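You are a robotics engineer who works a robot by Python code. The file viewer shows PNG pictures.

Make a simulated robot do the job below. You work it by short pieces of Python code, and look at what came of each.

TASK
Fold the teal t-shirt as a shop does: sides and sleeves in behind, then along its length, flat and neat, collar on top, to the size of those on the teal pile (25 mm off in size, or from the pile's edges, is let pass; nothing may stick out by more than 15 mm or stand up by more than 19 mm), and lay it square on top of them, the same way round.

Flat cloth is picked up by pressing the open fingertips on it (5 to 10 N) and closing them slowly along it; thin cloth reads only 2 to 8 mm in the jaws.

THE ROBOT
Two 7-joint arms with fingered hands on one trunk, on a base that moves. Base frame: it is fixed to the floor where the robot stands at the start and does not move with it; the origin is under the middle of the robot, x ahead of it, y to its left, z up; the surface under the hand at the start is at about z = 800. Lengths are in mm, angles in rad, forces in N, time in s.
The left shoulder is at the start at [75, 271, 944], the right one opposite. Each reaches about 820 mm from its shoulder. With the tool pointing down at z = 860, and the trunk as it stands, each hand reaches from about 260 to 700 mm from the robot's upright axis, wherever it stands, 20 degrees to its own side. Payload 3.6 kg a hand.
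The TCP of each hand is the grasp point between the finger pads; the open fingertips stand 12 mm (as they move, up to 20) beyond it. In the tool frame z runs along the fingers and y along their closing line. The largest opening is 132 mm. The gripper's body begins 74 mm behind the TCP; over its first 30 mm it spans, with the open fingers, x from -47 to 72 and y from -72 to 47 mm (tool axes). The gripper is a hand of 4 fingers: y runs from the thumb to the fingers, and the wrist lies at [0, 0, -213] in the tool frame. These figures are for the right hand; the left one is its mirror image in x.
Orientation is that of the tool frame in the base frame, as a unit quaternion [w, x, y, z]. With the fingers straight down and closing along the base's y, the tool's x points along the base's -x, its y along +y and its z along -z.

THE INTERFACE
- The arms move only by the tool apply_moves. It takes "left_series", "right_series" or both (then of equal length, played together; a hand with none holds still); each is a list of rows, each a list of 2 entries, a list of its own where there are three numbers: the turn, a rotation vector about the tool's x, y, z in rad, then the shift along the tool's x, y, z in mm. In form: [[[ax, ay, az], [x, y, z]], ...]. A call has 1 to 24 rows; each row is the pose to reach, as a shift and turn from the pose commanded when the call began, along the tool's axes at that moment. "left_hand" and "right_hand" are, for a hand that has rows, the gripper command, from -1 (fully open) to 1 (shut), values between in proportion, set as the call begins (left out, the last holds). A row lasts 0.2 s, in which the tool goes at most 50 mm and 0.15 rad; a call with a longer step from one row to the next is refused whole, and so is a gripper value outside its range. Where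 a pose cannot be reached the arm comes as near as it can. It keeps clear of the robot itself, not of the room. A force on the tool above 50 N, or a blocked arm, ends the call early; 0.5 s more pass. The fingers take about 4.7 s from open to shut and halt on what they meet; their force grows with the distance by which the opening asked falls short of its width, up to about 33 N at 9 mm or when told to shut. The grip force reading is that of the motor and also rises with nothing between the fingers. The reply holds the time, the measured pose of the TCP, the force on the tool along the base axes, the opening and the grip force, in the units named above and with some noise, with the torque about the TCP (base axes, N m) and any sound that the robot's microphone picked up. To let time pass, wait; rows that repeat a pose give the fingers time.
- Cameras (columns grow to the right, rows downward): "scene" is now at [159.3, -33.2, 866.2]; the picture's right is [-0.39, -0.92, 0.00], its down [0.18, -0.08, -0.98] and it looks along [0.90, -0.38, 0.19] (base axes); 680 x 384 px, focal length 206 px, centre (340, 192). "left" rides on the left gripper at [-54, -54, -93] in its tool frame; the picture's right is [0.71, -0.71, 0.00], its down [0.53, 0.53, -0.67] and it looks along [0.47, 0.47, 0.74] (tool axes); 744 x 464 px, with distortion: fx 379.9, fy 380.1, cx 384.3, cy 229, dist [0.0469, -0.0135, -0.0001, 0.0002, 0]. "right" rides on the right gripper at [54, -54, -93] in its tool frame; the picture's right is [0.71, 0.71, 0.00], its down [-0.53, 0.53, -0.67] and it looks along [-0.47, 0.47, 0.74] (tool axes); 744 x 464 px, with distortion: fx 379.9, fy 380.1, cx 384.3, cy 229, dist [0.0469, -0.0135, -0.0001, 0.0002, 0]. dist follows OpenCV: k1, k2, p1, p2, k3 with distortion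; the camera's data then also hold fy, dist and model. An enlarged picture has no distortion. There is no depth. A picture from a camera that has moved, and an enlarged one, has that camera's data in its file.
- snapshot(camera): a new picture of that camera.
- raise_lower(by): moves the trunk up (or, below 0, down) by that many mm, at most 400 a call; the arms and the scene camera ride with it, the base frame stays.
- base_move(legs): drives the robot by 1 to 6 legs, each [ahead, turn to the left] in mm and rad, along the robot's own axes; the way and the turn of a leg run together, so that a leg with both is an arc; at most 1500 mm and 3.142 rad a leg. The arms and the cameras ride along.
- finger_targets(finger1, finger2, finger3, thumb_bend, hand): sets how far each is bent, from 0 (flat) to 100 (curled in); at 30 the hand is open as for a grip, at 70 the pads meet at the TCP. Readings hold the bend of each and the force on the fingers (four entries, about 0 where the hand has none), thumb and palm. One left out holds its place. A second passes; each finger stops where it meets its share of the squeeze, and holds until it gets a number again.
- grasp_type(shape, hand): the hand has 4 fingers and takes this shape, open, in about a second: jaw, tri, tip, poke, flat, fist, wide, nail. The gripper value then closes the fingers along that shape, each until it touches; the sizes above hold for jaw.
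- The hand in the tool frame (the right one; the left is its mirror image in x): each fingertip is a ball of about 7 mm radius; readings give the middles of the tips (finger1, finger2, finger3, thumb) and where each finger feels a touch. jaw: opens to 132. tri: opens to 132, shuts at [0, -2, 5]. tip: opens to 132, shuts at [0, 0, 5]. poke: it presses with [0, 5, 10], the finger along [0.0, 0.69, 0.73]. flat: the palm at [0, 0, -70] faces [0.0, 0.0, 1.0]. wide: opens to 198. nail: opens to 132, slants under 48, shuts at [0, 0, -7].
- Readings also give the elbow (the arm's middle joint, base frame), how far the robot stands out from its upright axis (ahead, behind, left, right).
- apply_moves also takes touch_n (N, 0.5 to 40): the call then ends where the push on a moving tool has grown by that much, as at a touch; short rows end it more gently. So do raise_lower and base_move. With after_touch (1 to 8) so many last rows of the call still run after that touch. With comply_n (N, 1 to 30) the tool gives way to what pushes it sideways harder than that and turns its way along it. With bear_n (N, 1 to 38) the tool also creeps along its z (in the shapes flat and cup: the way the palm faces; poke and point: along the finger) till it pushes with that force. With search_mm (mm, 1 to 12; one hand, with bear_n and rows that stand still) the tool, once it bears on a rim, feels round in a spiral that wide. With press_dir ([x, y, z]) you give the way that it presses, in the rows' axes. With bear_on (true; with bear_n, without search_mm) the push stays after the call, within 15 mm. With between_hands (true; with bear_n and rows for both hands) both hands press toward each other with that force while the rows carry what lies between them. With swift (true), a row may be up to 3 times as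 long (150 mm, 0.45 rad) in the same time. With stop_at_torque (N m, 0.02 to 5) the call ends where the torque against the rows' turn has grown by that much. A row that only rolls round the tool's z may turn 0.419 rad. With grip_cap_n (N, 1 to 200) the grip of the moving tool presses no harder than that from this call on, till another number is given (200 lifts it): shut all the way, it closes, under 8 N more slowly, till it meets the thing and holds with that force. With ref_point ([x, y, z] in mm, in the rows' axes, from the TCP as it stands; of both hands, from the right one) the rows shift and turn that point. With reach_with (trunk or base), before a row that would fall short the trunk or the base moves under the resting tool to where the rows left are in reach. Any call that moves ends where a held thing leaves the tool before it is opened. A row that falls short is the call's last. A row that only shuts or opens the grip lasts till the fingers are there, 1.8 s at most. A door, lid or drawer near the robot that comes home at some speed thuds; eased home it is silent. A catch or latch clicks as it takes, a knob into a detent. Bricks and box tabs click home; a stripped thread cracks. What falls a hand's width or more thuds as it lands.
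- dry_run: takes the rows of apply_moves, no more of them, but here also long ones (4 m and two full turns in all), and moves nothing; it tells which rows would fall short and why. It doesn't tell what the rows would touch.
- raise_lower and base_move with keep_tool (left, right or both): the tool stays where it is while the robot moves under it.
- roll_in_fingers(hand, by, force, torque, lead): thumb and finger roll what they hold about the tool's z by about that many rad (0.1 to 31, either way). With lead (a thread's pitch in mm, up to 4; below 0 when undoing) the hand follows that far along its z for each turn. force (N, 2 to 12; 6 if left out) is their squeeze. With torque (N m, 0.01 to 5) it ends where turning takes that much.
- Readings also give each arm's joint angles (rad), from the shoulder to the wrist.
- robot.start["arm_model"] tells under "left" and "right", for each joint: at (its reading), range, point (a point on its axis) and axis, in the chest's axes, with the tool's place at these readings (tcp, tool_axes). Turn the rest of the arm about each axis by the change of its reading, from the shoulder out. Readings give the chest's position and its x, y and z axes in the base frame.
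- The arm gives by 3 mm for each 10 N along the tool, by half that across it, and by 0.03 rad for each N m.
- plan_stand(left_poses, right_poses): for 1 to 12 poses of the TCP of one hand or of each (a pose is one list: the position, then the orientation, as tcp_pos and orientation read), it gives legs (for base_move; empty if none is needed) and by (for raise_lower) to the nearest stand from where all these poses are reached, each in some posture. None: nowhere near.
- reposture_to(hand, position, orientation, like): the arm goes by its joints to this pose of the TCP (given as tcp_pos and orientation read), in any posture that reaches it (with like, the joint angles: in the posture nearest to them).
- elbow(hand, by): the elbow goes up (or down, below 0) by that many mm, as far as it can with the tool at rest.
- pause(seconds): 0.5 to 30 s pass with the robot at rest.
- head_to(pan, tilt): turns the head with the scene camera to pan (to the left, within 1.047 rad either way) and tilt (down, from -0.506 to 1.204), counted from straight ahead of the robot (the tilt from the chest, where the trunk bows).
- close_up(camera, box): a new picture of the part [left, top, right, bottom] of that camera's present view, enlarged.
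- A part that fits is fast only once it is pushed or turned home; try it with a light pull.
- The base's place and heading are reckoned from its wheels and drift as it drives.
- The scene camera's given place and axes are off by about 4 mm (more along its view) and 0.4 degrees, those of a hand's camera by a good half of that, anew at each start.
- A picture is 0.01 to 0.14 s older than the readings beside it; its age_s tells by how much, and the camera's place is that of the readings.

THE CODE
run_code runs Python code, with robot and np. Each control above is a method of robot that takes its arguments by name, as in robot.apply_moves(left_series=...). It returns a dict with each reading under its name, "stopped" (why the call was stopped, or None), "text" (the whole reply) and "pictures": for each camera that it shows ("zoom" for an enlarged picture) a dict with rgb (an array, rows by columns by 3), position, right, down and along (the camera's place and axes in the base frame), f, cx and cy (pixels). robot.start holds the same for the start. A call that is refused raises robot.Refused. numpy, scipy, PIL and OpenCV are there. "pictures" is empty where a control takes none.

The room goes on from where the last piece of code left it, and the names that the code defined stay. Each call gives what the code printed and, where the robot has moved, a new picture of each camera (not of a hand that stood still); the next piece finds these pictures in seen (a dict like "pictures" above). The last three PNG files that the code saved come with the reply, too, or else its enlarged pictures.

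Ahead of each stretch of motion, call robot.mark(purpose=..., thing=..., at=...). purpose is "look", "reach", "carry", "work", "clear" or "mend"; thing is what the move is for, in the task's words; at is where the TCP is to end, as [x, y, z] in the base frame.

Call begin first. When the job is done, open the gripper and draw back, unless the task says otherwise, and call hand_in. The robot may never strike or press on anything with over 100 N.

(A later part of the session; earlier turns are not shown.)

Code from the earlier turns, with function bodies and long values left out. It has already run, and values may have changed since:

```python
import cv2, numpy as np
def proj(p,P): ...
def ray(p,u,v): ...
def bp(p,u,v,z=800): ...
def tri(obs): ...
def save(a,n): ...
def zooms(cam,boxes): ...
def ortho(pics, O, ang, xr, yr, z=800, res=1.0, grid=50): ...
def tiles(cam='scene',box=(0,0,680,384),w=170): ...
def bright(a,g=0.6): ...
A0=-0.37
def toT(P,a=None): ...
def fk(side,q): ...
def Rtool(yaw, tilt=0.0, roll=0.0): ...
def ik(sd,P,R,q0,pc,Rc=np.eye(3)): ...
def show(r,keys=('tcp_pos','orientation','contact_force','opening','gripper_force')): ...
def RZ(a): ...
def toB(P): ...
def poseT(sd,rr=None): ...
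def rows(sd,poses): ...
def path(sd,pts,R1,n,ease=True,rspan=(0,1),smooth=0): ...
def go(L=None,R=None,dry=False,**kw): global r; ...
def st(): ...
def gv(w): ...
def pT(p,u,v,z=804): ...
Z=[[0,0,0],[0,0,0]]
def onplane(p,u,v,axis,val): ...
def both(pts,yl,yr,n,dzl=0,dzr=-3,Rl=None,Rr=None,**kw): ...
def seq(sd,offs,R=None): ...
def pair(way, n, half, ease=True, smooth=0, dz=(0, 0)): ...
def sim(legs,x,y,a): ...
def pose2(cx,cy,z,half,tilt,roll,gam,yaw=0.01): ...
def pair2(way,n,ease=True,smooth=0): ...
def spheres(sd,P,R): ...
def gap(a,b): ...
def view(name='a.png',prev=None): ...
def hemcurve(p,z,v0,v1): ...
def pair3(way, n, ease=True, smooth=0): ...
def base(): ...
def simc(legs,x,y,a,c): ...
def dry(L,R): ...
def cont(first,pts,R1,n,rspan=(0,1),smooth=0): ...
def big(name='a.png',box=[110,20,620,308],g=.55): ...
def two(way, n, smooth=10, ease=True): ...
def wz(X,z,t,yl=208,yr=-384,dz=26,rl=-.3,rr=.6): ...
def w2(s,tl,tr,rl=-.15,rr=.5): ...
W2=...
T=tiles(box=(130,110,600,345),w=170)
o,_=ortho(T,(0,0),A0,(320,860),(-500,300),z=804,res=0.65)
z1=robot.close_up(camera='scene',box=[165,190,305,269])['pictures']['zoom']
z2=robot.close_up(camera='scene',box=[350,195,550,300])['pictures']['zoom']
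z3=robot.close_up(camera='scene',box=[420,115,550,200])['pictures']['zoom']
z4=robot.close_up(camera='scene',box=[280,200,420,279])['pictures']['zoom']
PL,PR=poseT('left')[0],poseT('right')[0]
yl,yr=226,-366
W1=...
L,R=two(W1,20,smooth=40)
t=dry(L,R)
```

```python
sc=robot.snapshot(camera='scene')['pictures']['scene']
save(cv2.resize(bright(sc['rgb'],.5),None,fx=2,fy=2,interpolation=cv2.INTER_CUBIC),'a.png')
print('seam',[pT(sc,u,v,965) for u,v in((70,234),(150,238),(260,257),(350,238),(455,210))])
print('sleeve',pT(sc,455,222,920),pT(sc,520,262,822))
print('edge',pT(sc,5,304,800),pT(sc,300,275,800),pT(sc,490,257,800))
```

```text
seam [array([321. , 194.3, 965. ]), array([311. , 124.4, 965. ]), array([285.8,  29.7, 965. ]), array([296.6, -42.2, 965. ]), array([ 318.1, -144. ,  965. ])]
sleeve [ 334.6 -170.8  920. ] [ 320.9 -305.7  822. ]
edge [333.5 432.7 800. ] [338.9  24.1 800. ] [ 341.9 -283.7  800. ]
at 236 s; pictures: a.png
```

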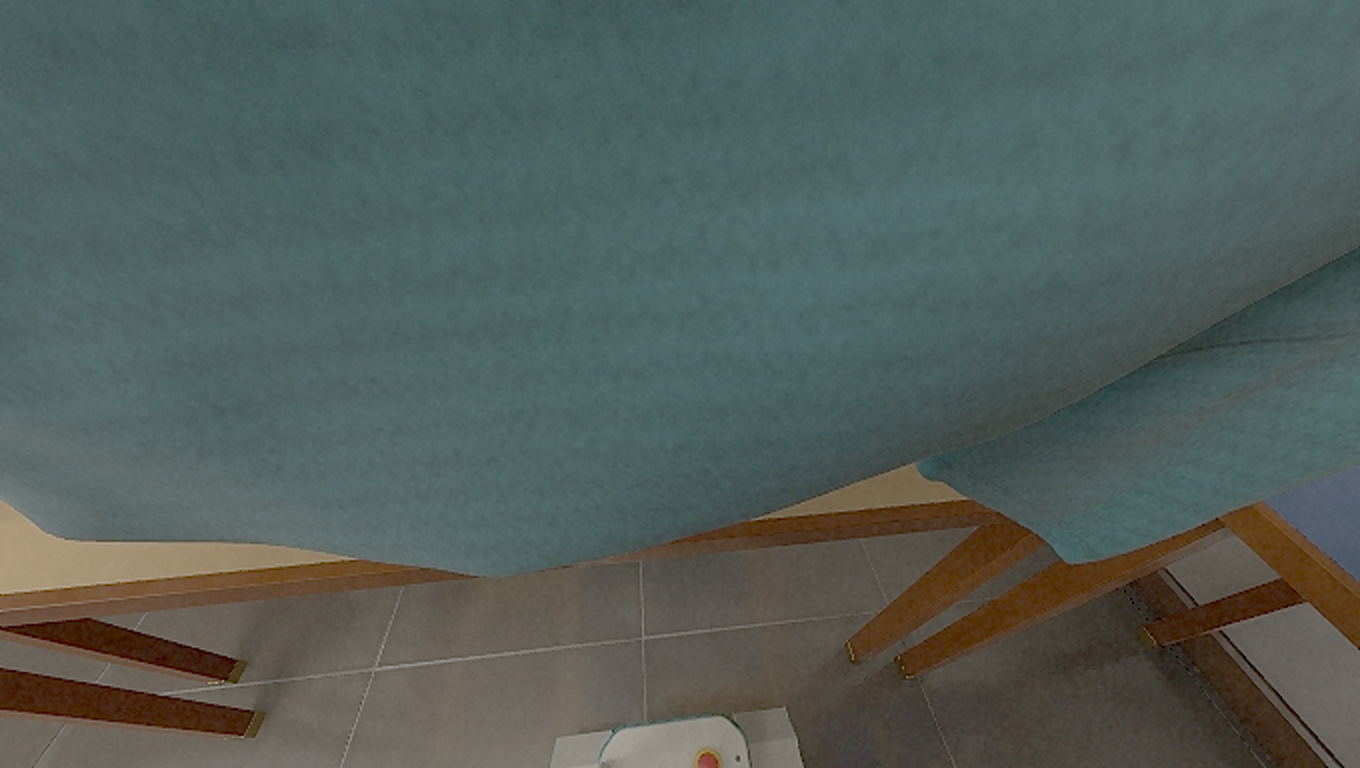

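```python
yl,yr=226,-368
PL,PR=poseT('left')[0],poseT('right')[0]
W=[(*PL,-.2,-.4,*PR,-.2,.6),wz(280,1335,-.35,yl,yr,rl=-.5,rr=.6),wz(280,1150,-.35,yl,yr,rl=-.55,rr=.6),wz(370,1040,-.1,yl,yr,rl=-.4,rr=.55)]
L,R=two(W,14,smooth=25);t=dry(L,R);print(t);assert 'every' in t
go(L,R)
sA=robot.snapshot(camera='scene')['pictures']['scene']
W=[W[-1],wz(470,960,.15,yl,yr,rl=-.25,rr=.45,dz=22),wz(600,900,.5,yl,yr,rl=-.15,rr=.3,dz=15),wz(730,878,.85,yl,yr,rl=-.1,rr=.2,dz=10)]
L,R=two(W,18,smooth=25);t=dry(L,R);print(t);assert 'every' in t
go(L,R)
r=robot.base_move(legs=[[100,0]]);st();print(base())
T=tiles(box=(130,110,600,345),w=170)
o,_=ortho(T,(0,0),A0,(320,860),(-500,300),z=804,res=0.65);save(o,'o1.png')
```

```text
every row is in reach
t 239.5 stopped None chest [39.9, -36.6, 1239.7]
  left [ 368.9  226.  1039.6] z [-0.09 -0.39 -0.92] y [ 1.   0.  -0.1] F [-0.4 -1.1 -1. ] open 9.3 grip 32.8 ff [0.0, 0.0, 0.0, 0.1, 0.0, 0.1]
  right [ 368.5 -367.4 1066.2] z [-0.09  0.53 -0.85] y [ 1.   0.  -0.1] F [ 0.2  0.2 -3.5] open 12.0 grip 33.1 ff [0.1, 0.0, 0.0, 0.1, 0.0, 0.0]
  > left joints allow a turn about the tool's z of: [0.698, -5.585]
  > right joints allow a turn about the tool's z of: [2.618, -3.316]
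  > stops so far: 1
every row is in reach
t 243.8 stopped None chest [40.4, -37.1, 1238.9]
  left [729.8 224.7 878.5] z [ 0.75 -0.1  -0.66] y [ 0.66 -0.01  0.75] F [ 0.5 -1.6 -0.1] open 9.0 grip 33.3 ff [0.0, 0.1, 0.0, 0.1, 0.1, 0.0]
  right [ 731.4 -370.   888.2] z [ 0.74  0.19 -0.65] y [ 0.66 -0.    0.75] F [ 0.8  1.9 -1.8] open 12.0 grip 32.5 ff [0.0, 0.1, 0.0, 0.1, 0.0, 0.0]
  > left joints allow a turn about the tool's z of: [2.094, -5.76]
  > right joints allow a turn about the tool's z of: [4.712, -6.283]
  > stops so far: 1
t 245.3 stopped None chest [134.2, -71.8, 1238.9]
  left [829.1 227.5 877.4] z [ 0.75 -0.1  -0.66] y [ 0.66 -0.    0.75] F [ 0.7 -2.   0.2] open 9.1 grip 33.5 ff [0.0, 0.0, 0.0, 0.1, 0.1, 0.1]
  right [ 830.8 -367.3  887.2] z [ 0.74  0.19 -0.65] y [ 0.66 -0.    0.75] F [ 0.9  1.9 -1.7] open 12.0 grip 33.0 ff [0.0, 0.1, 0.0, 0.0, 0.0, 0.1]
  > stops so far: 1
(np.float64(145.4), np.float64(-18.1), 0.02)
at 246 s; pictures: scene, right, left, o1.png
```

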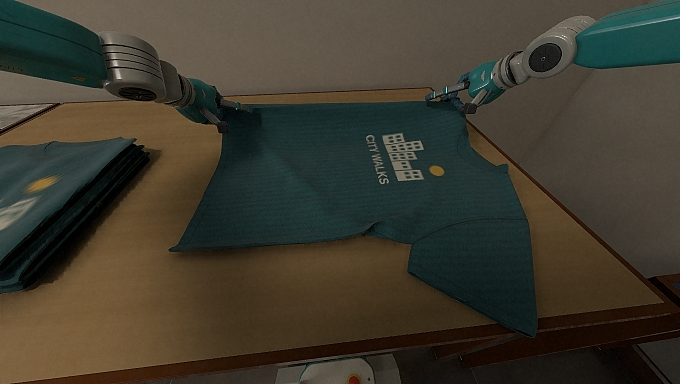

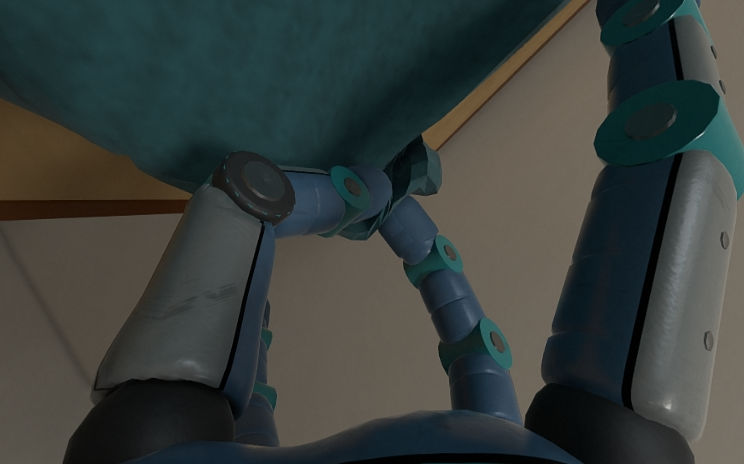

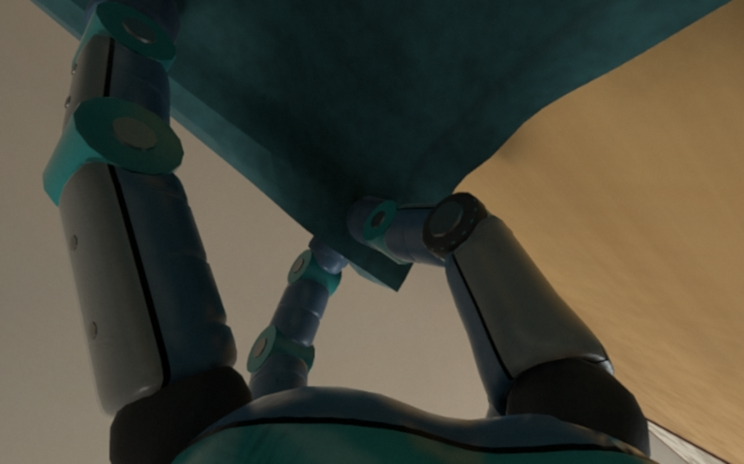

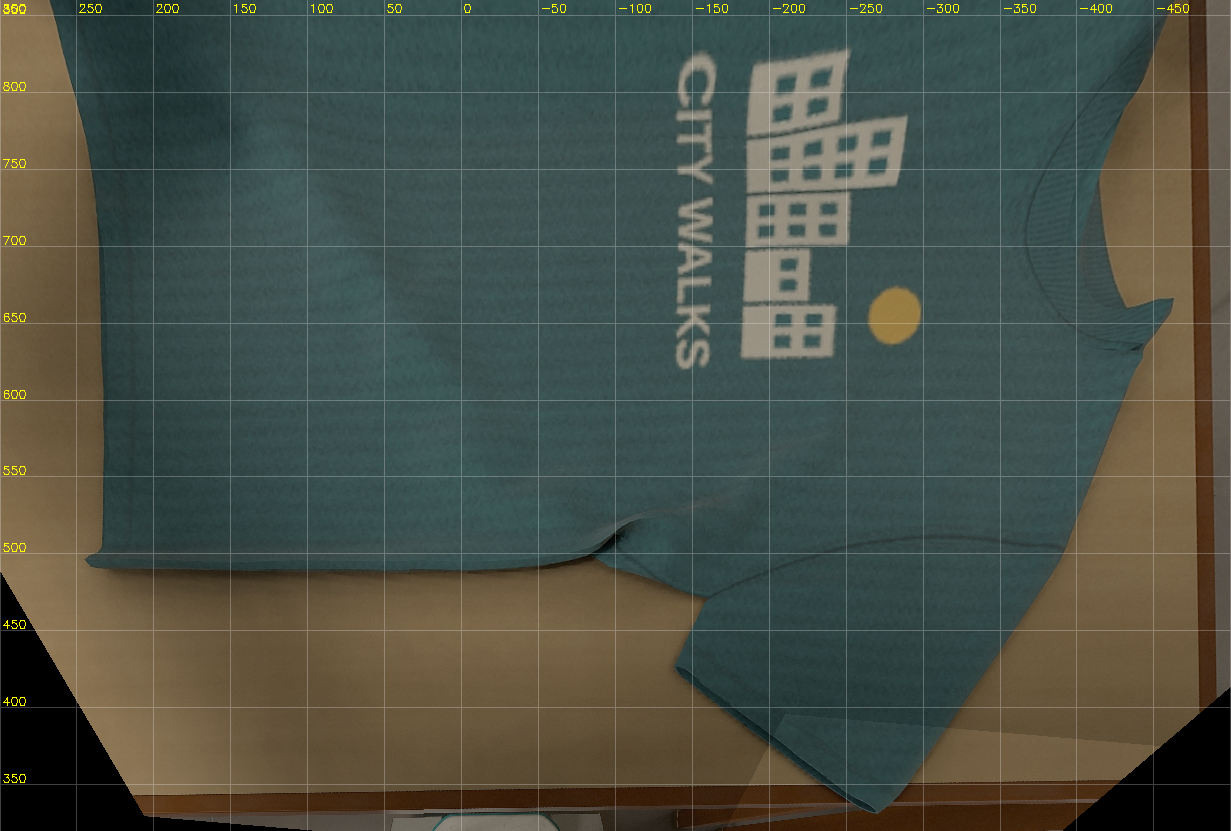

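```python
z1=robot.close_up(camera='scene',box=[160,215,240,260])['pictures']['zoom']
z2=robot.close_up(camera='scene',box=[335,205,425,256])['pictures']['zoom']
z3=robot.close_up(camera='scene',box=[240,220,330,271])['pictures']['zoom']
z4=robot.close_up(camera='scene',box=[440,130,540,200])['pictures']['zoom']
save(np.vstack([np.hstack([bright(z1['rgb'],.42),bright(z3['rgb'],.42)]),np.hstack([bright(z2['rgb'],.42),bright(z4['rgb'],.42)])]),'a.png')
```

```text
at 246 s; pictures: a.png
```

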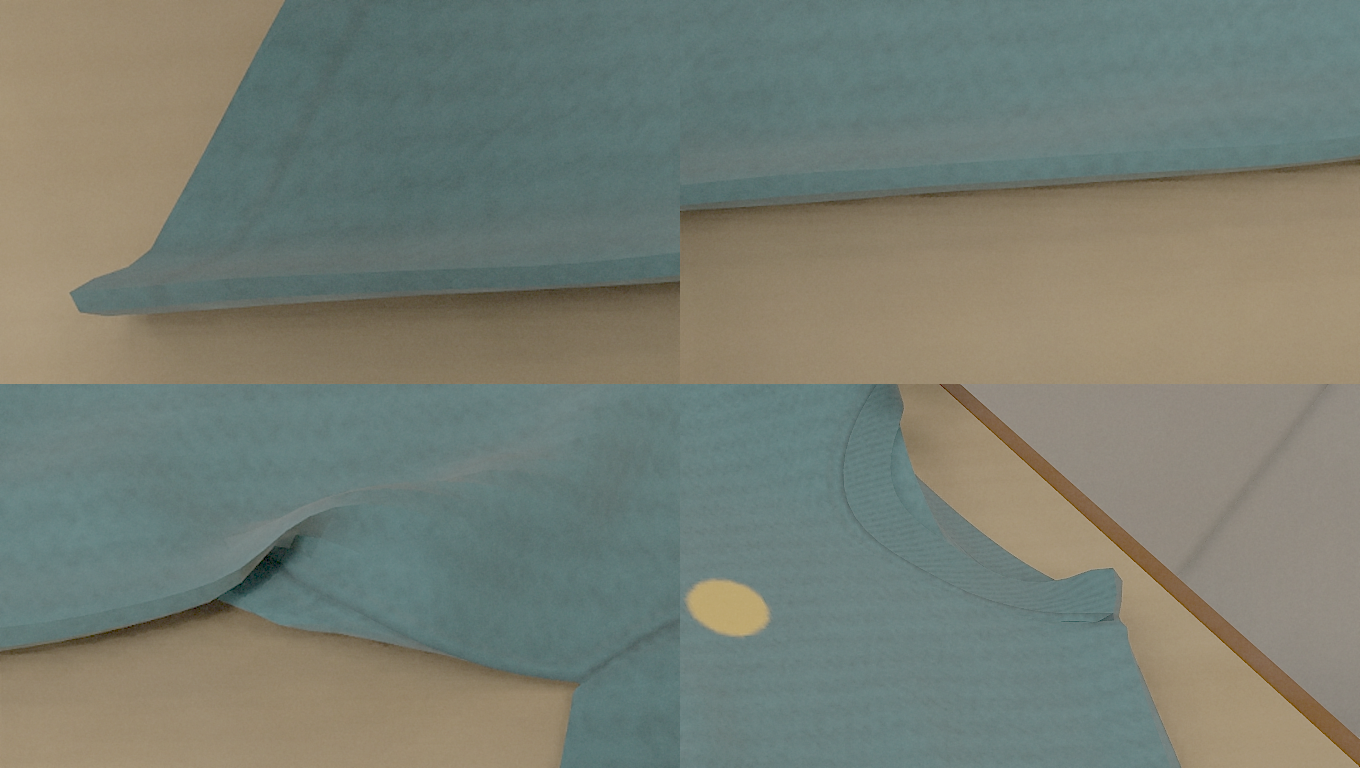

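```python
robot.mark(purpose="reach", thing="teal t-shirt, near side fold line", at=toB([578,-380,813]).round().tolist())
offs=[(2,0,-2),(4,0,-4),(5,0,-5),(5,0,-4),(5,0,0),(3,0,10),(-4,0,28)]
L=cont(seq('left',offs),[(760,220,950),(620,212,925),(578,211,880)],Rtool(0),14,smooth=40)
R=cont(seq('right',offs),[(760,-372,955),(620,-378,925),(578,-380,880)],Rtool(0),14,smooth=40)
t=dry(L,R);print(t);assert 'every' in t
go(L,R,left_hand=gv(46),right_hand=gv(46))
T=tiles(box=(130,100,600,345),w=170)
o,_=ortho(T,(0,0),A0,(320,900),(-500,300),z=804,res=0.7);save(o,'o1.png')
```

```text
every row is in reach
t 250.8 stopped None chest [132.1, -71.0, 1238.4]
  left [577.  210.8 880.5] z [ 0.01 -0.   -1.  ] y [ 1.   -0.    0.01] F [-0.5  0.1  0. ] open 46.5 grip 0.0 ff [0.1, 0.0, 0.1, 0.0, 0.0, 0.0]
  right [ 576.2 -380.2  880.5] z [ 0.01  0.   -1.  ] y [1.   0.   0.01] F [ 0.2 -0.2 -0.1] open 46.5 grip 0.0 ff [0.1, 0.1, 0.0, 0.0, 0.0, 0.0]
  > left joints allow a turn about the tool's z of: [0.873, -5.061]
  > right joints allow a turn about the tool's z of: [2.269, -3.84]
  > stops so far: 1
at 251 s; pictures: scene, right, left, o1.png
```

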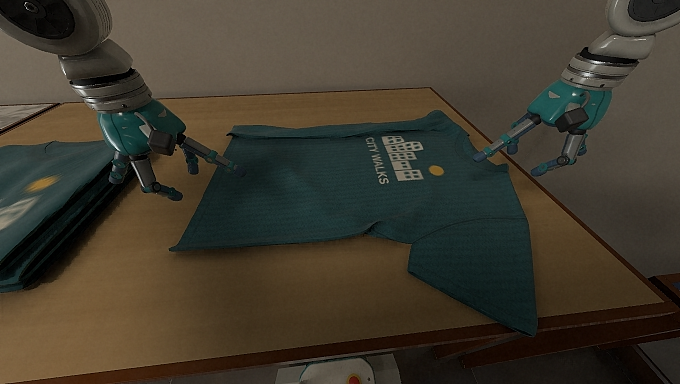

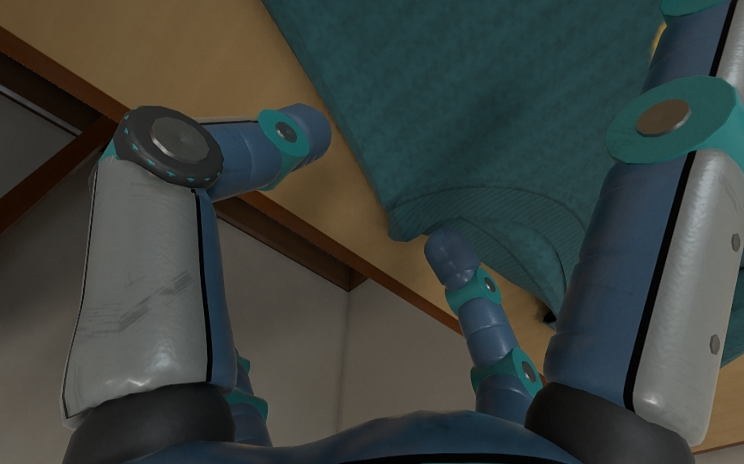

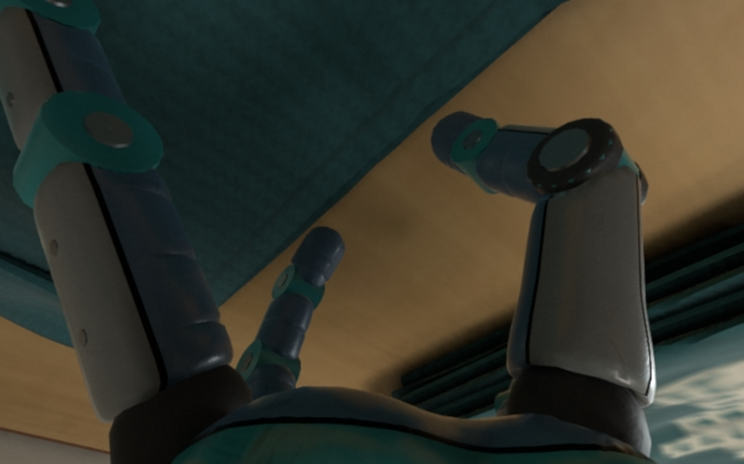

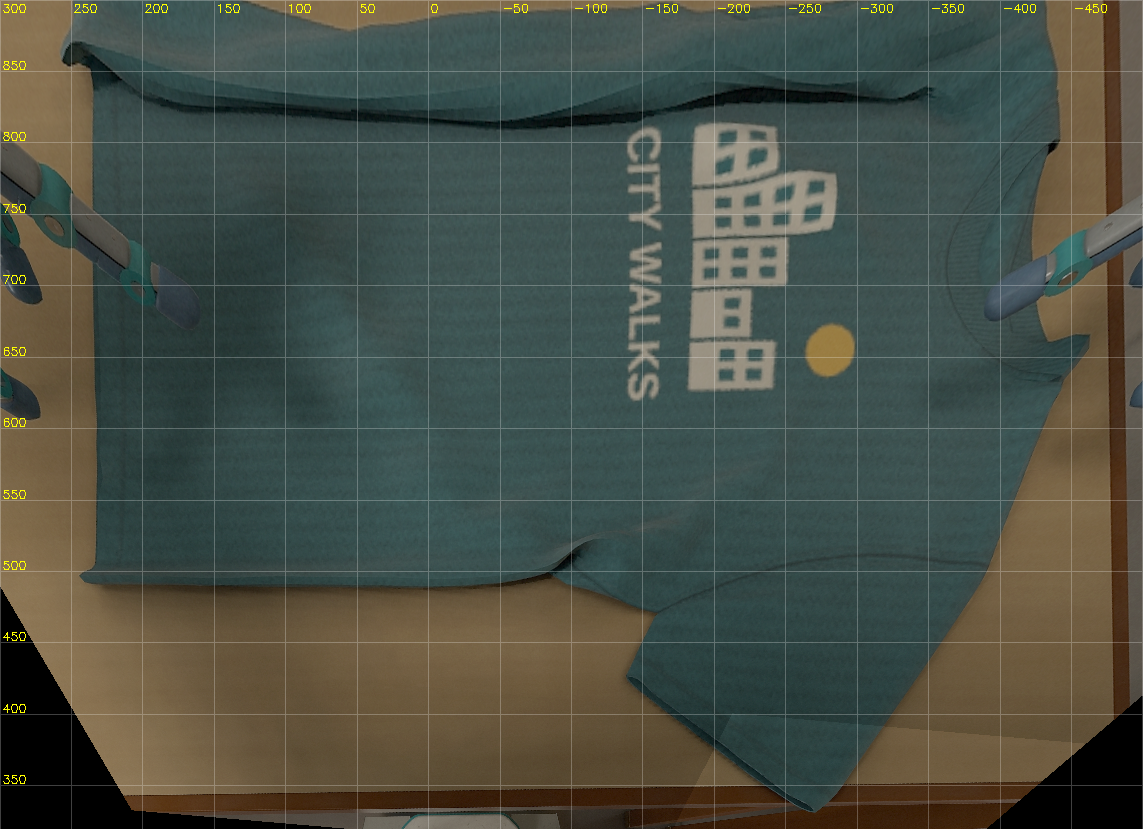

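```python
lc,rc=seen['left'],seen['right']
print('hem',[pT(lc,u,v) for u,v in((560,3),(430,118),(340,200),(222,303))])
print('shoulder',[pT(rc,u,v) for u,v in((263,2),(330,112),(388,208),(392,238))],'band',pT(rc,480,187))
zl=robot.close_up(camera='left',box=[200,0,600,310])['pictures']['zoom']
zr=robot.close_up(camera='right',box=[230,0,630,310])['pictures']['zoom']
save(np.hstack([bright(zl['rgb'],.42),bright(zr['rgb'],.42)]),'a.png')
```

```text
hem [array([502.8, 230.3, 804. ]), array([568.5, 230.5, 804. ]), array([636.4, 232.1, 804. ]), array([769. , 233.1, 804. ])]
shoulder [array([ 514.1, -384.7,  804. ]), array([ 560.5, -400.9,  804. ]), array([ 620.9, -422.3,  804. ]), array([ 639.5, -437.2,  804. ])] band [ 646.2 -376.5  804. ]
at 251 s; pictures: a.png
```

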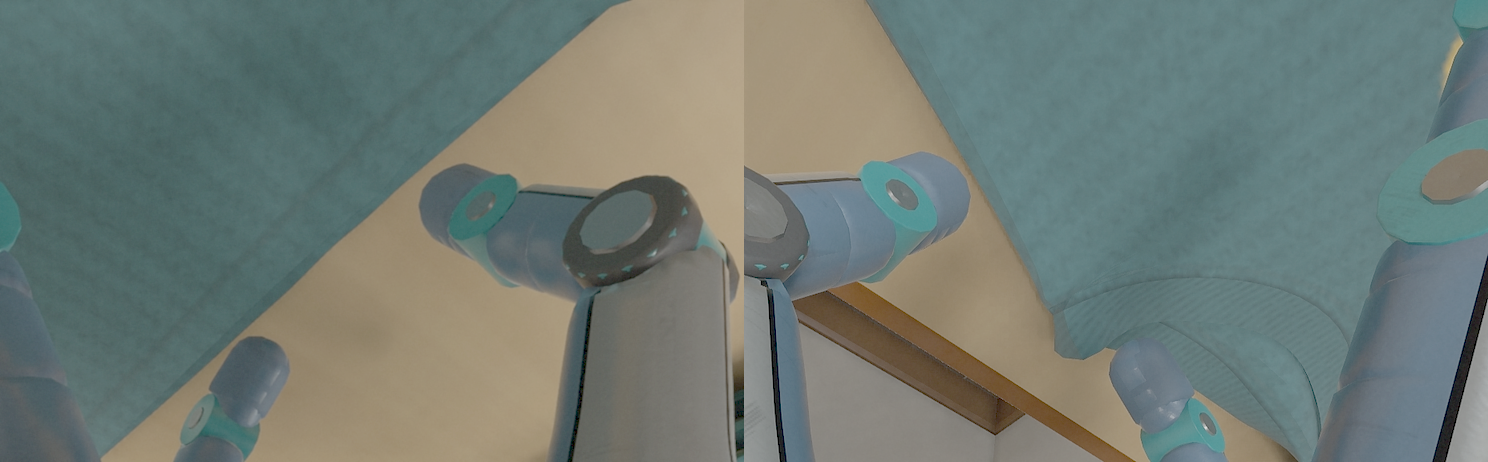

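```python
go(path('left',[[577,211,826]],Rtool(0),4),path('right',[[577,-374,823]],Rtool(0),4))
r=robot.apply_moves(left_series=[Z]*6,right_series=[Z]*6,bear_n=7);st()
robot.mark(purpose="work", thing="teal t-shirt, fold near side and sleeve in behind", at=toB([420,-385,823]).round().tolist())
r=robot.apply_moves(left_series=[Z]*10,right_series=[Z]*10,bear_n=7,left_hand=1,right_hand=1);st()
go(path('left',[[578,213,850],[585,220,930]],Rtool(0,0,-.25),7),path('right',[[578,-376,847],[585,-383,927]],Rtool(0,0,.25),7))
```

```text
t 252.1 stopped None chest [132.2, -71.0, 1238.6]
  left [577.  211.1 826.6] z [-0.01 -0.   -1.  ] y [ 1.   -0.   -0.01] F [-0.3  0.1  0. ] open 46.5 grip 0.1 ff [0.0, 0.1, 0.1, 0.1, 0.0, 0.0]
  right [ 576.8 -374.6  823.3] z [-0.  0. -1.] y [ 1.  0. -0.] F [ 0.4 -0.2 -0.1] open 46.5 grip 0.2 ff [0.0, 0.0, 0.0, 0.0, 0.0, 0.0]
  > left joints allow a turn about the tool's z of: [0.873, -5.061]
  > right joints allow a turn about the tool's z of: [2.269, -3.84]
  > stops so far: 1
t 253.4 stopped None chest [130.8, -70.2, 1238.6]
  left [577.3 210.9 815.3] z [-0. -0. -1.] y [ 1. -0. -0.] F [-0.   0.9  6.4] open 47.1 grip 0.2 ff [0.1, 0.1, 0.0, 0.0, 0.1, 0.0]
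  right [ 577.  -374.2  811.8] z [-0.  0. -1.] y [ 1.  0. -0.] F [ 0.2 -1.   7.9] open 47.4 grip 0.0 ff [0.1, 0.0, 0.1, 0.0, 0.1, 0.0]
  > left joints allow a turn about the tool's z of: [0.873, -5.061]
  > right joints allow a turn about the tool's z of: [2.269, -3.84]
  > stops so far: 1
t 257.8 stopped None chest [131.1, -70.5, 1238.4]
  left [577.8 210.7 814.7] z [-0. -0. -1.] y [ 1. -0. -0.] F [1.2 0.6 6.6] open 3.6 grip 33.2 ff [0.0, 0.0, 0.0, 0.1, 0.0, 0.0]
  right [ 577.3 -373.7  811.3] z [-0.  0. -1.] y [ 1.  0. -0.] F [-0.2 -0.9  6.9] open 2.4 grip 32.8 ff [0.1, 0.0, 0.1, 0.1, 0.0, 0.0]
  > left joints allow a turn about the tool's z of: [0.873, -5.061]
  > right joints allow a turn about the tool's z of: [2.269, -3.84]
  > stops so far: 1
t 259.7 stopped None chest [132.0, -70.9, 1238.6]
  left [584.2 220.2 926.5] z [-0.   -0.24 -0.97] y [ 1.  0. -0.] F [-0.2 -0.4 -0.5] open 3.4 grip 33.0 ff [0.1, 0.1, 0.0, 0.0, 0.0, 0.1]
  right [ 584.8 -383.1  923.5] z [-0.01  0.24 -0.97] y [ 1.   -0.   -0.01] F [ 0.2 -0.2 -1.7] open 2.4 grip 32.8 ff [0.0, 0.0, 0.0, 0.0, 0.0, 0.1]
  > left joints allow a turn about the tool's z of: [0.698, -5.76]
  > right joints allow a turn about the tool's z of: [2.443, -3.491]
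  > stops so far: 1
at 260 s; pictures: scene, right, left
```

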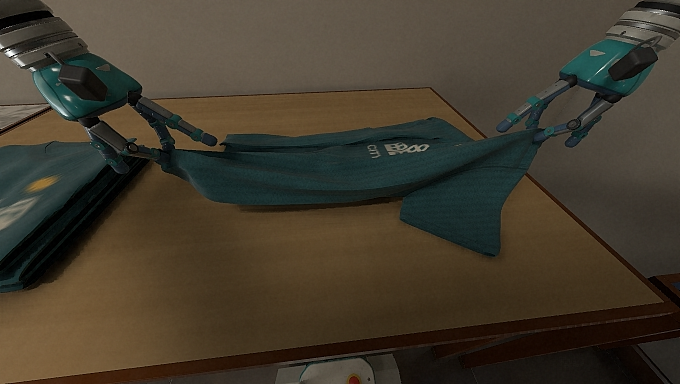

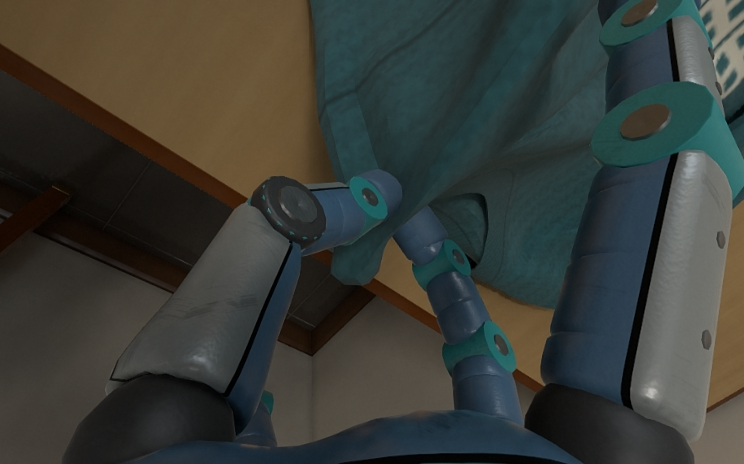

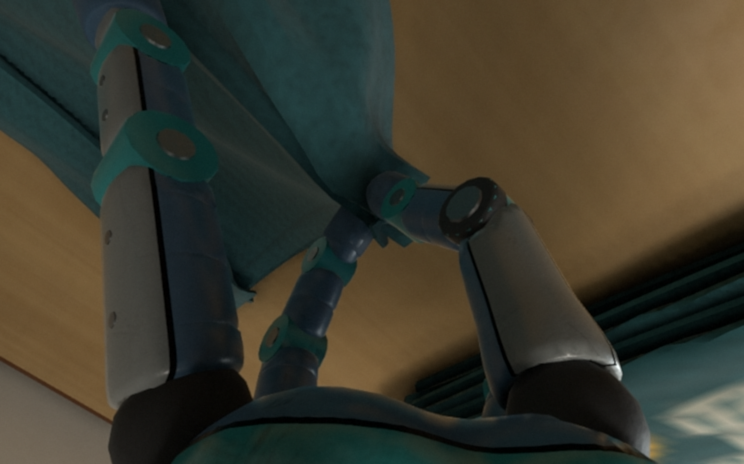

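```python
go(path('left',[[640,232,1120]],Rtool(0,.2,-.25),9),path('right',[[640,-390,1117]],Rtool(0,.2,.25),9))
```

```text
t 265.9 stopped None chest [132.1, -70.8, 1238.5]
  left [ 640.1  231.6 1119.4] z [ 0.19 -0.25 -0.95] y [0.98 0.   0.2 ] F [-0.1 -0.6 -1.3] open 3.3 grip 32.9 ff [0.0, 0.0, 0.1, 0.0, 0.1, 0.0]
  right [ 639.4 -390.3 1117.5] z [ 0.19  0.25 -0.95] y [ 0.98 -0.    0.2 ] F [ 0.2  0.5 -1.9] open 2.4 grip 33.2 ff [0.0, 0.0, 0.0, 0.1, 0.1, 0.1]
  > left joints allow a turn about the tool's z of: [0.698, -5.76]
  > right joints allow a turn about the tool's z of: [2.443, -3.491]
  > stops so far: 1
at 266 s; pictures: scene, right, left
```

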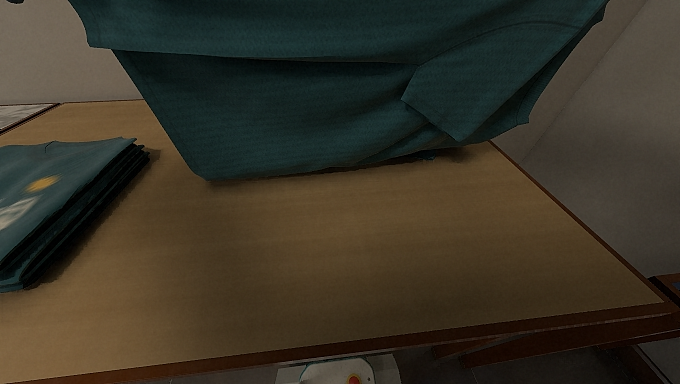

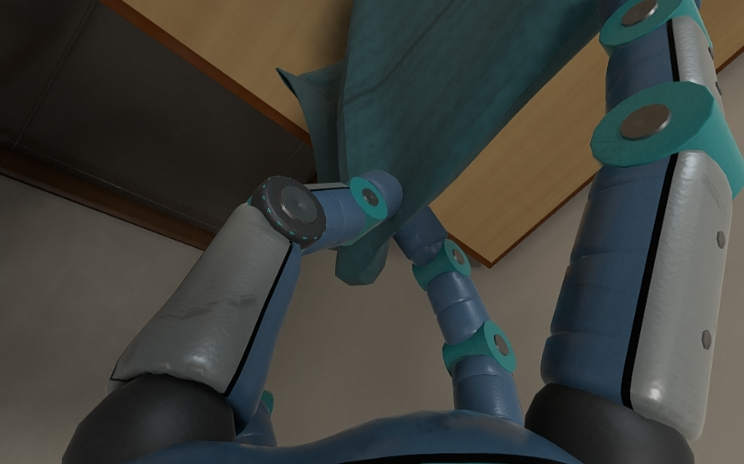

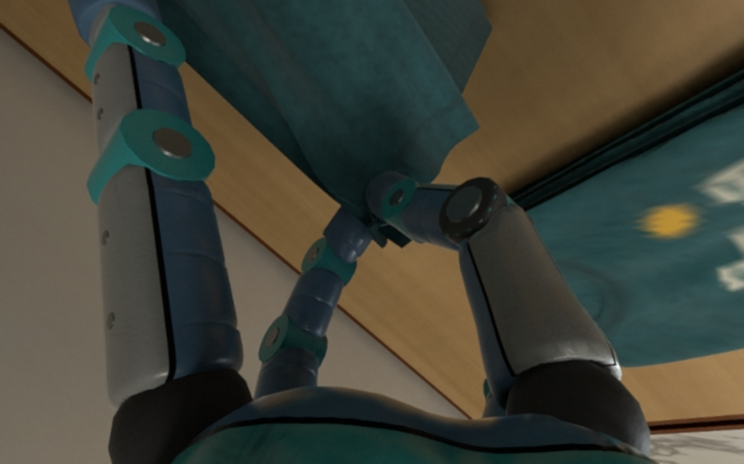

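```python
def wy(X,z,t,yl=236,yr=-394,ro=.25,dz=-2): return (X,yl,z,t,-ro,X,yr,z+dz,t,ro)
PL,PR=poseT('left')[0],poseT('right')[0]
W=[(*PL,.2,-.25,*PR,.2,.25),wy(700,1300,.6),wy(790,1365,.9),wy(865,1355,1.08)]
L,R=two(W,16,smooth=40);t=dry(L,R);print(t);assert 'every' in t
go(L,R)
r=robot.head_to(pan=-0.1,tilt=0.55)
zG=big(box=[170,0,570,226])
```

```text
every row is in reach
t 272.1 stopped None chest [132.3, -71.1, 1238.7]
  left [ 864.9  234.9 1354.8] z [ 0.85 -0.24 -0.46] y [ 0.47 -0.    0.88] F [ 0.5 -1.5 -0.7] open 3.2 grip 33.0 ff [0.0, 0.0, 0.0, 0.0, 0.0, 0.0]
  right [ 864.5 -394.1 1353.7] z [ 0.86  0.25 -0.45] y [ 0.47 -0.    0.88] F [ 1.3  1.6 -2.8] open 2.3 grip 33.2 ff [0.0, 0.1, 0.0, 0.0, 0.0, 0.0]
  > left joints allow a turn about the tool's z of: [0.349, -5.585]
  > right joints allow a turn about the tool's z of: [2.793, -3.142]
  > stops so far: 1
at 273 s; pictures: scene, right, left, a.png
```

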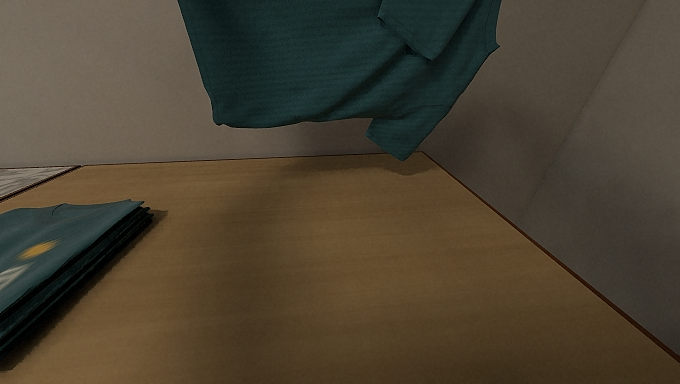

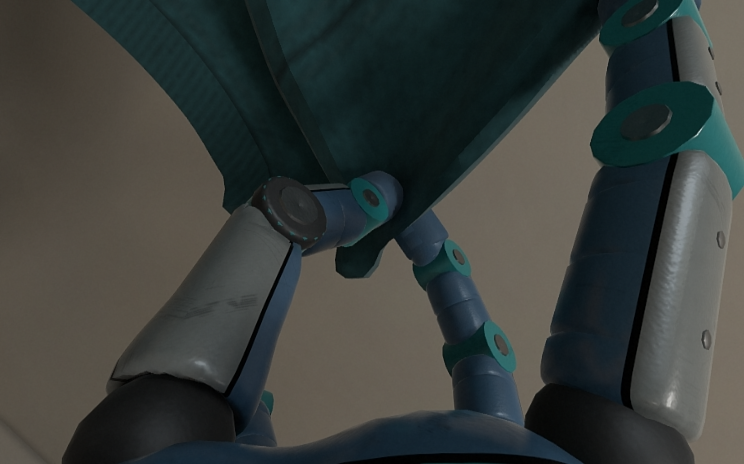

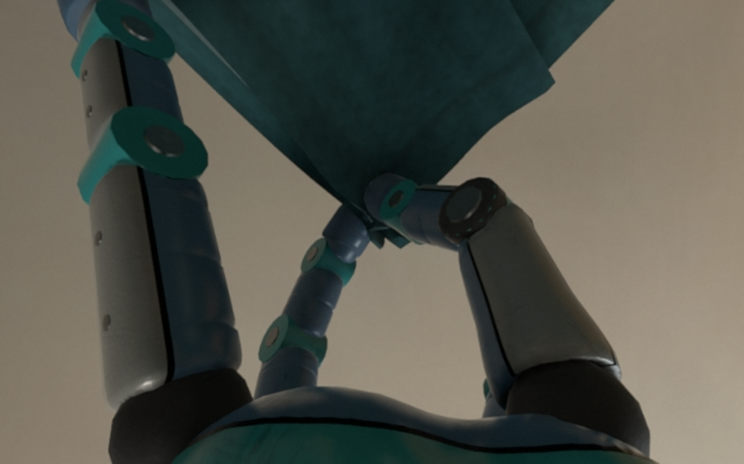

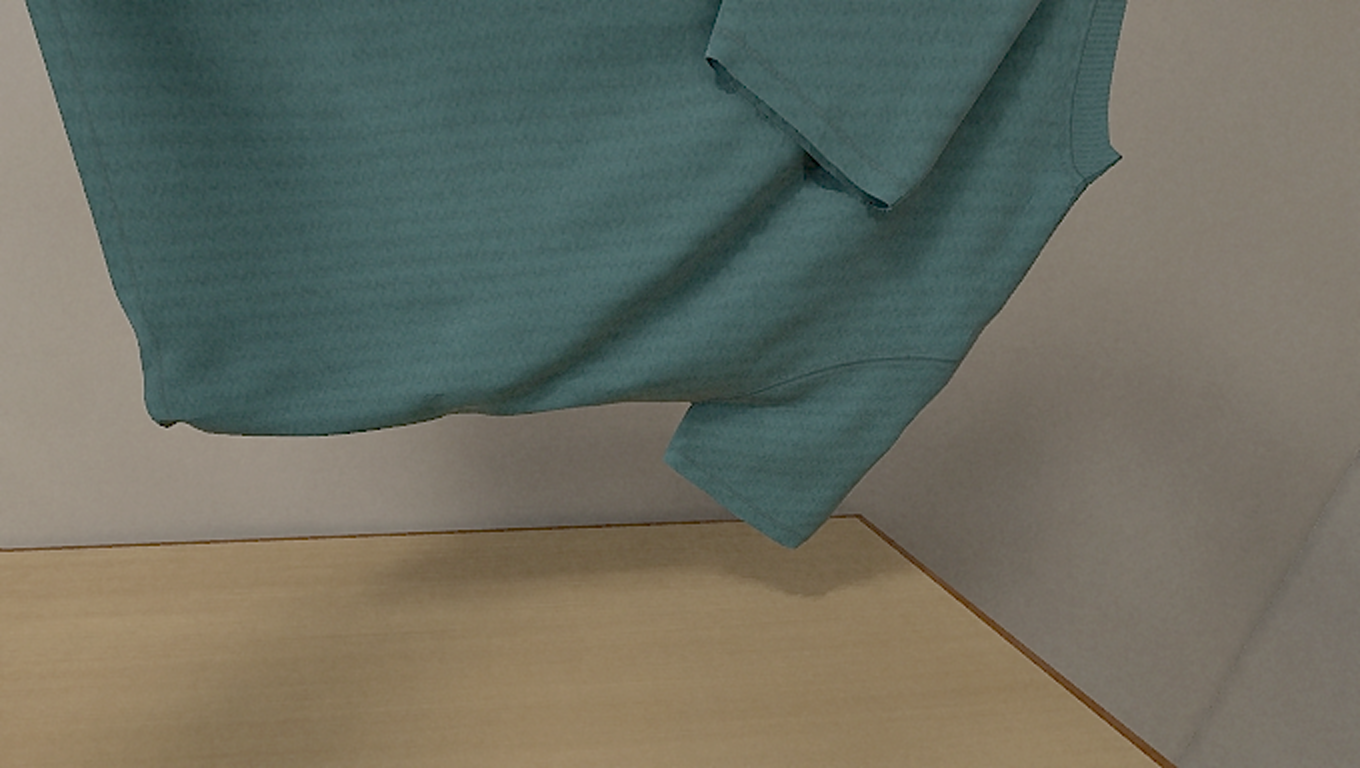

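```python
p=robot.snapshot(camera='scene')
print(p.keys())
st()
```

```text
dict_keys(['stopped', 'text', 'taken', 'pictures'])
t 273.3 stopped None chest [132.4, -71.1, 1238.7]
  left [ 865.1  235.  1354.7] z [ 0.85 -0.24 -0.46] y [ 0.47 -0.    0.88] F [ 0.5 -1.5 -0.6] open 3.2 grip 33.0 ff [0.0, 0.0, 0.0, 0.0, 0.0, 0.0]
  right [ 864.7 -393.8 1353.5] z [ 0.86  0.25 -0.45] y [ 0.47 -0.    0.88] F [ 1.4  1.5 -2.8] open 2.3 grip 32.5 ff [0.0, 0.0, 0.0, 0.1, 0.0, 0.0]
  > stops so far: 1
at 274 s; pictures: none, as the robot has not moved
```

```python
ps={c:robot.snapshot(camera=c)['pictures'][c] for c in ['scene','left','right']}
save(cv2.resize(bright(ps['scene']['rgb'],.6),None,fx=2,fy=2,interpolation=cv2.INTER_CUBIC),'a.png')
save(np.hstack([bright(ps['left']['rgb']),bright(ps['right']['rgb'])]),'b.png')
print(base())
```

```text
(np.float64(148.8), np.float64(-16.8), 0.013)
at 274 s; pictures: a.png, b.png
```

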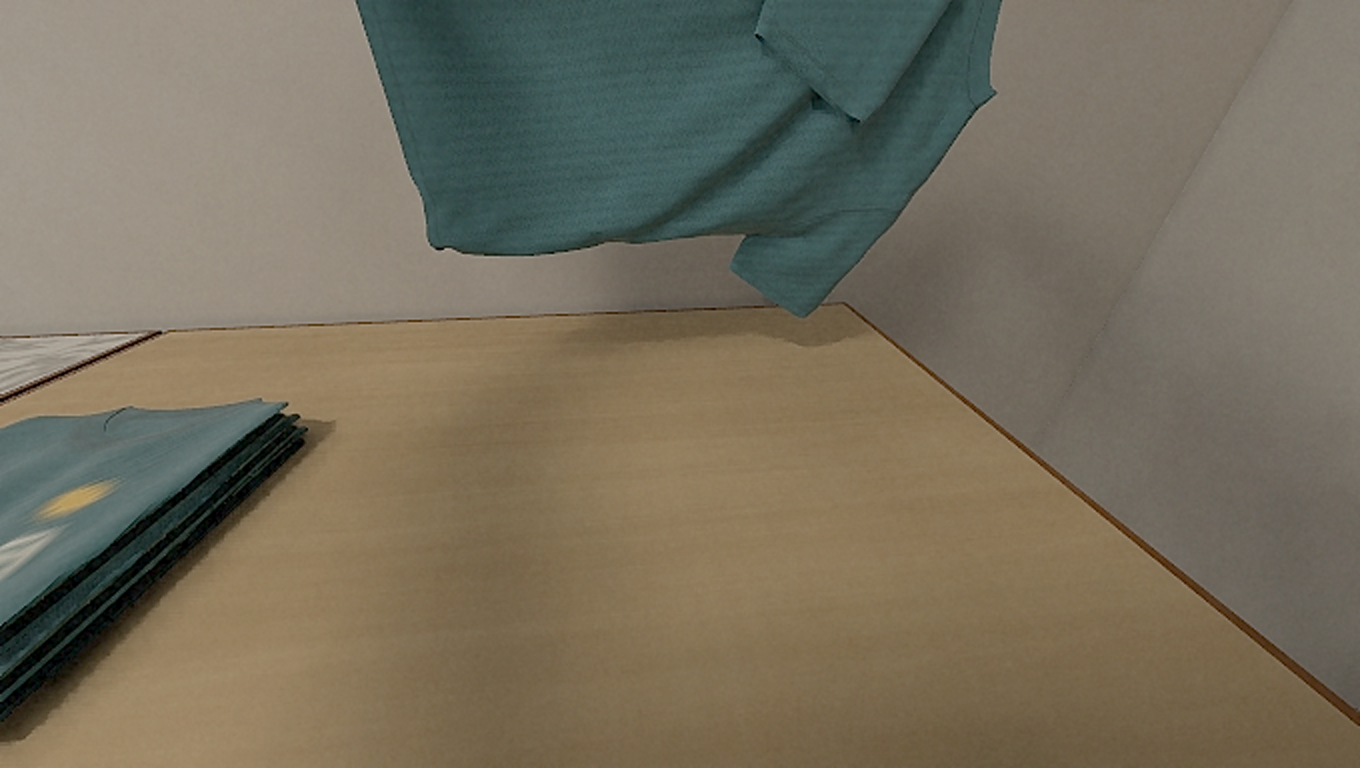

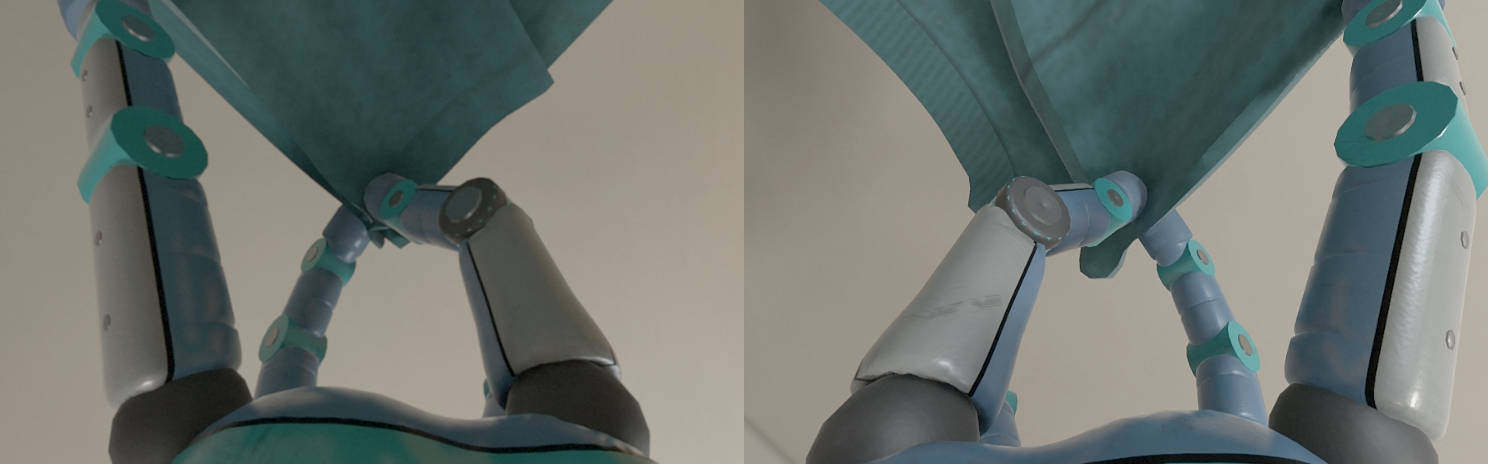

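```python
way=[wy(865,1355,1.08),wy(885,1305,1.0),wy(818,1175,.65),wy(668,1030,.3,ro=.2),wy(452,852,0,ro=.08),wy(412,826,0,ro=0,dz=-3)]
L,R=two(way,24,smooth=20)
for i in range(0,24,2): print(L[i][0].round(),R[i][0].round())
print(dry(L,R))
```

```text
[ 869.  236. 1345.] [ 869. -394. 1343.]
[ 879.  236. 1294.] [ 879. -394. 1292.]
[ 850.  236. 1237.] [ 850. -394. 1235.]
[ 820.  236. 1180.] [ 820. -394. 1178.]
[ 774.  236. 1132.] [ 774. -394. 1130.]
[ 726.  236. 1086.] [ 726. -394. 1084.]
[ 678.  236. 1040.] [ 678. -394. 1038.]
[626. 236. 996.] [ 626. -394.  994.]
[573. 236. 952.] [ 573. -394.  950.]
[520. 236. 908.] [ 520. -394.  906.]
[467. 236. 864.] [ 467. -394.  862.]
[421. 236. 832.] [ 421. -394.  829.]
every row is in reach
at 274 s; pictures: scene
```

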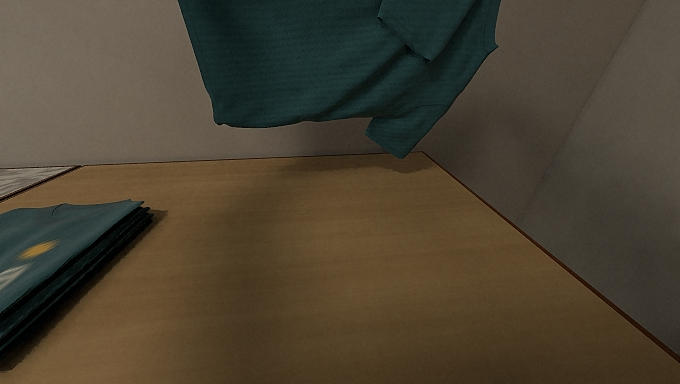

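```python
robot.mark(purpose='work',thing='teal t-shirt: fold the near side and sleeve in behind',at=toB([412,236,826]).round().tolist())
L,R=two(way,36,smooth=20)
go(L[:20],R[:20])
p1=robot.snapshot(camera='scene')['pictures']['scene']
save(cv2.resize(bright(p1['rgb'],.6),None,fx=2,fy=2,interpolation=cv2.INTER_CUBIC),'a.png')
Lrest,Rrest=L[20:],R[20:]
```

```text
t 278.4 stopped None chest [132.0, -71.0, 1239.7]
  left [ 670.1  234.9 1033.7] z [ 0.3  -0.2  -0.93] y [ 0.95 -0.    0.31] F [-0.2 -1.6 -0.7] open 3.1 grip 32.9 ff [0.0, 0.1, 0.1, 0.1, 0.1, 0.0]
  right [ 670.4 -396.  1031.5] z [ 0.3   0.2  -0.93] y [0.95 0.01 0.31] F [ 0.6  1.3 -1.6] open 2.2 grip 33.3 ff [0.1, 0.0, 0.1, 0.0, 0.0, 0.0]
  > left joints allow a turn about the tool's z of: [0.698, -5.236]
  > right joints allow a turn about the tool's z of: [2.443, -3.491]
  > stops so far: 1
at 278 s; pictures: scene, right, left, a.png
```

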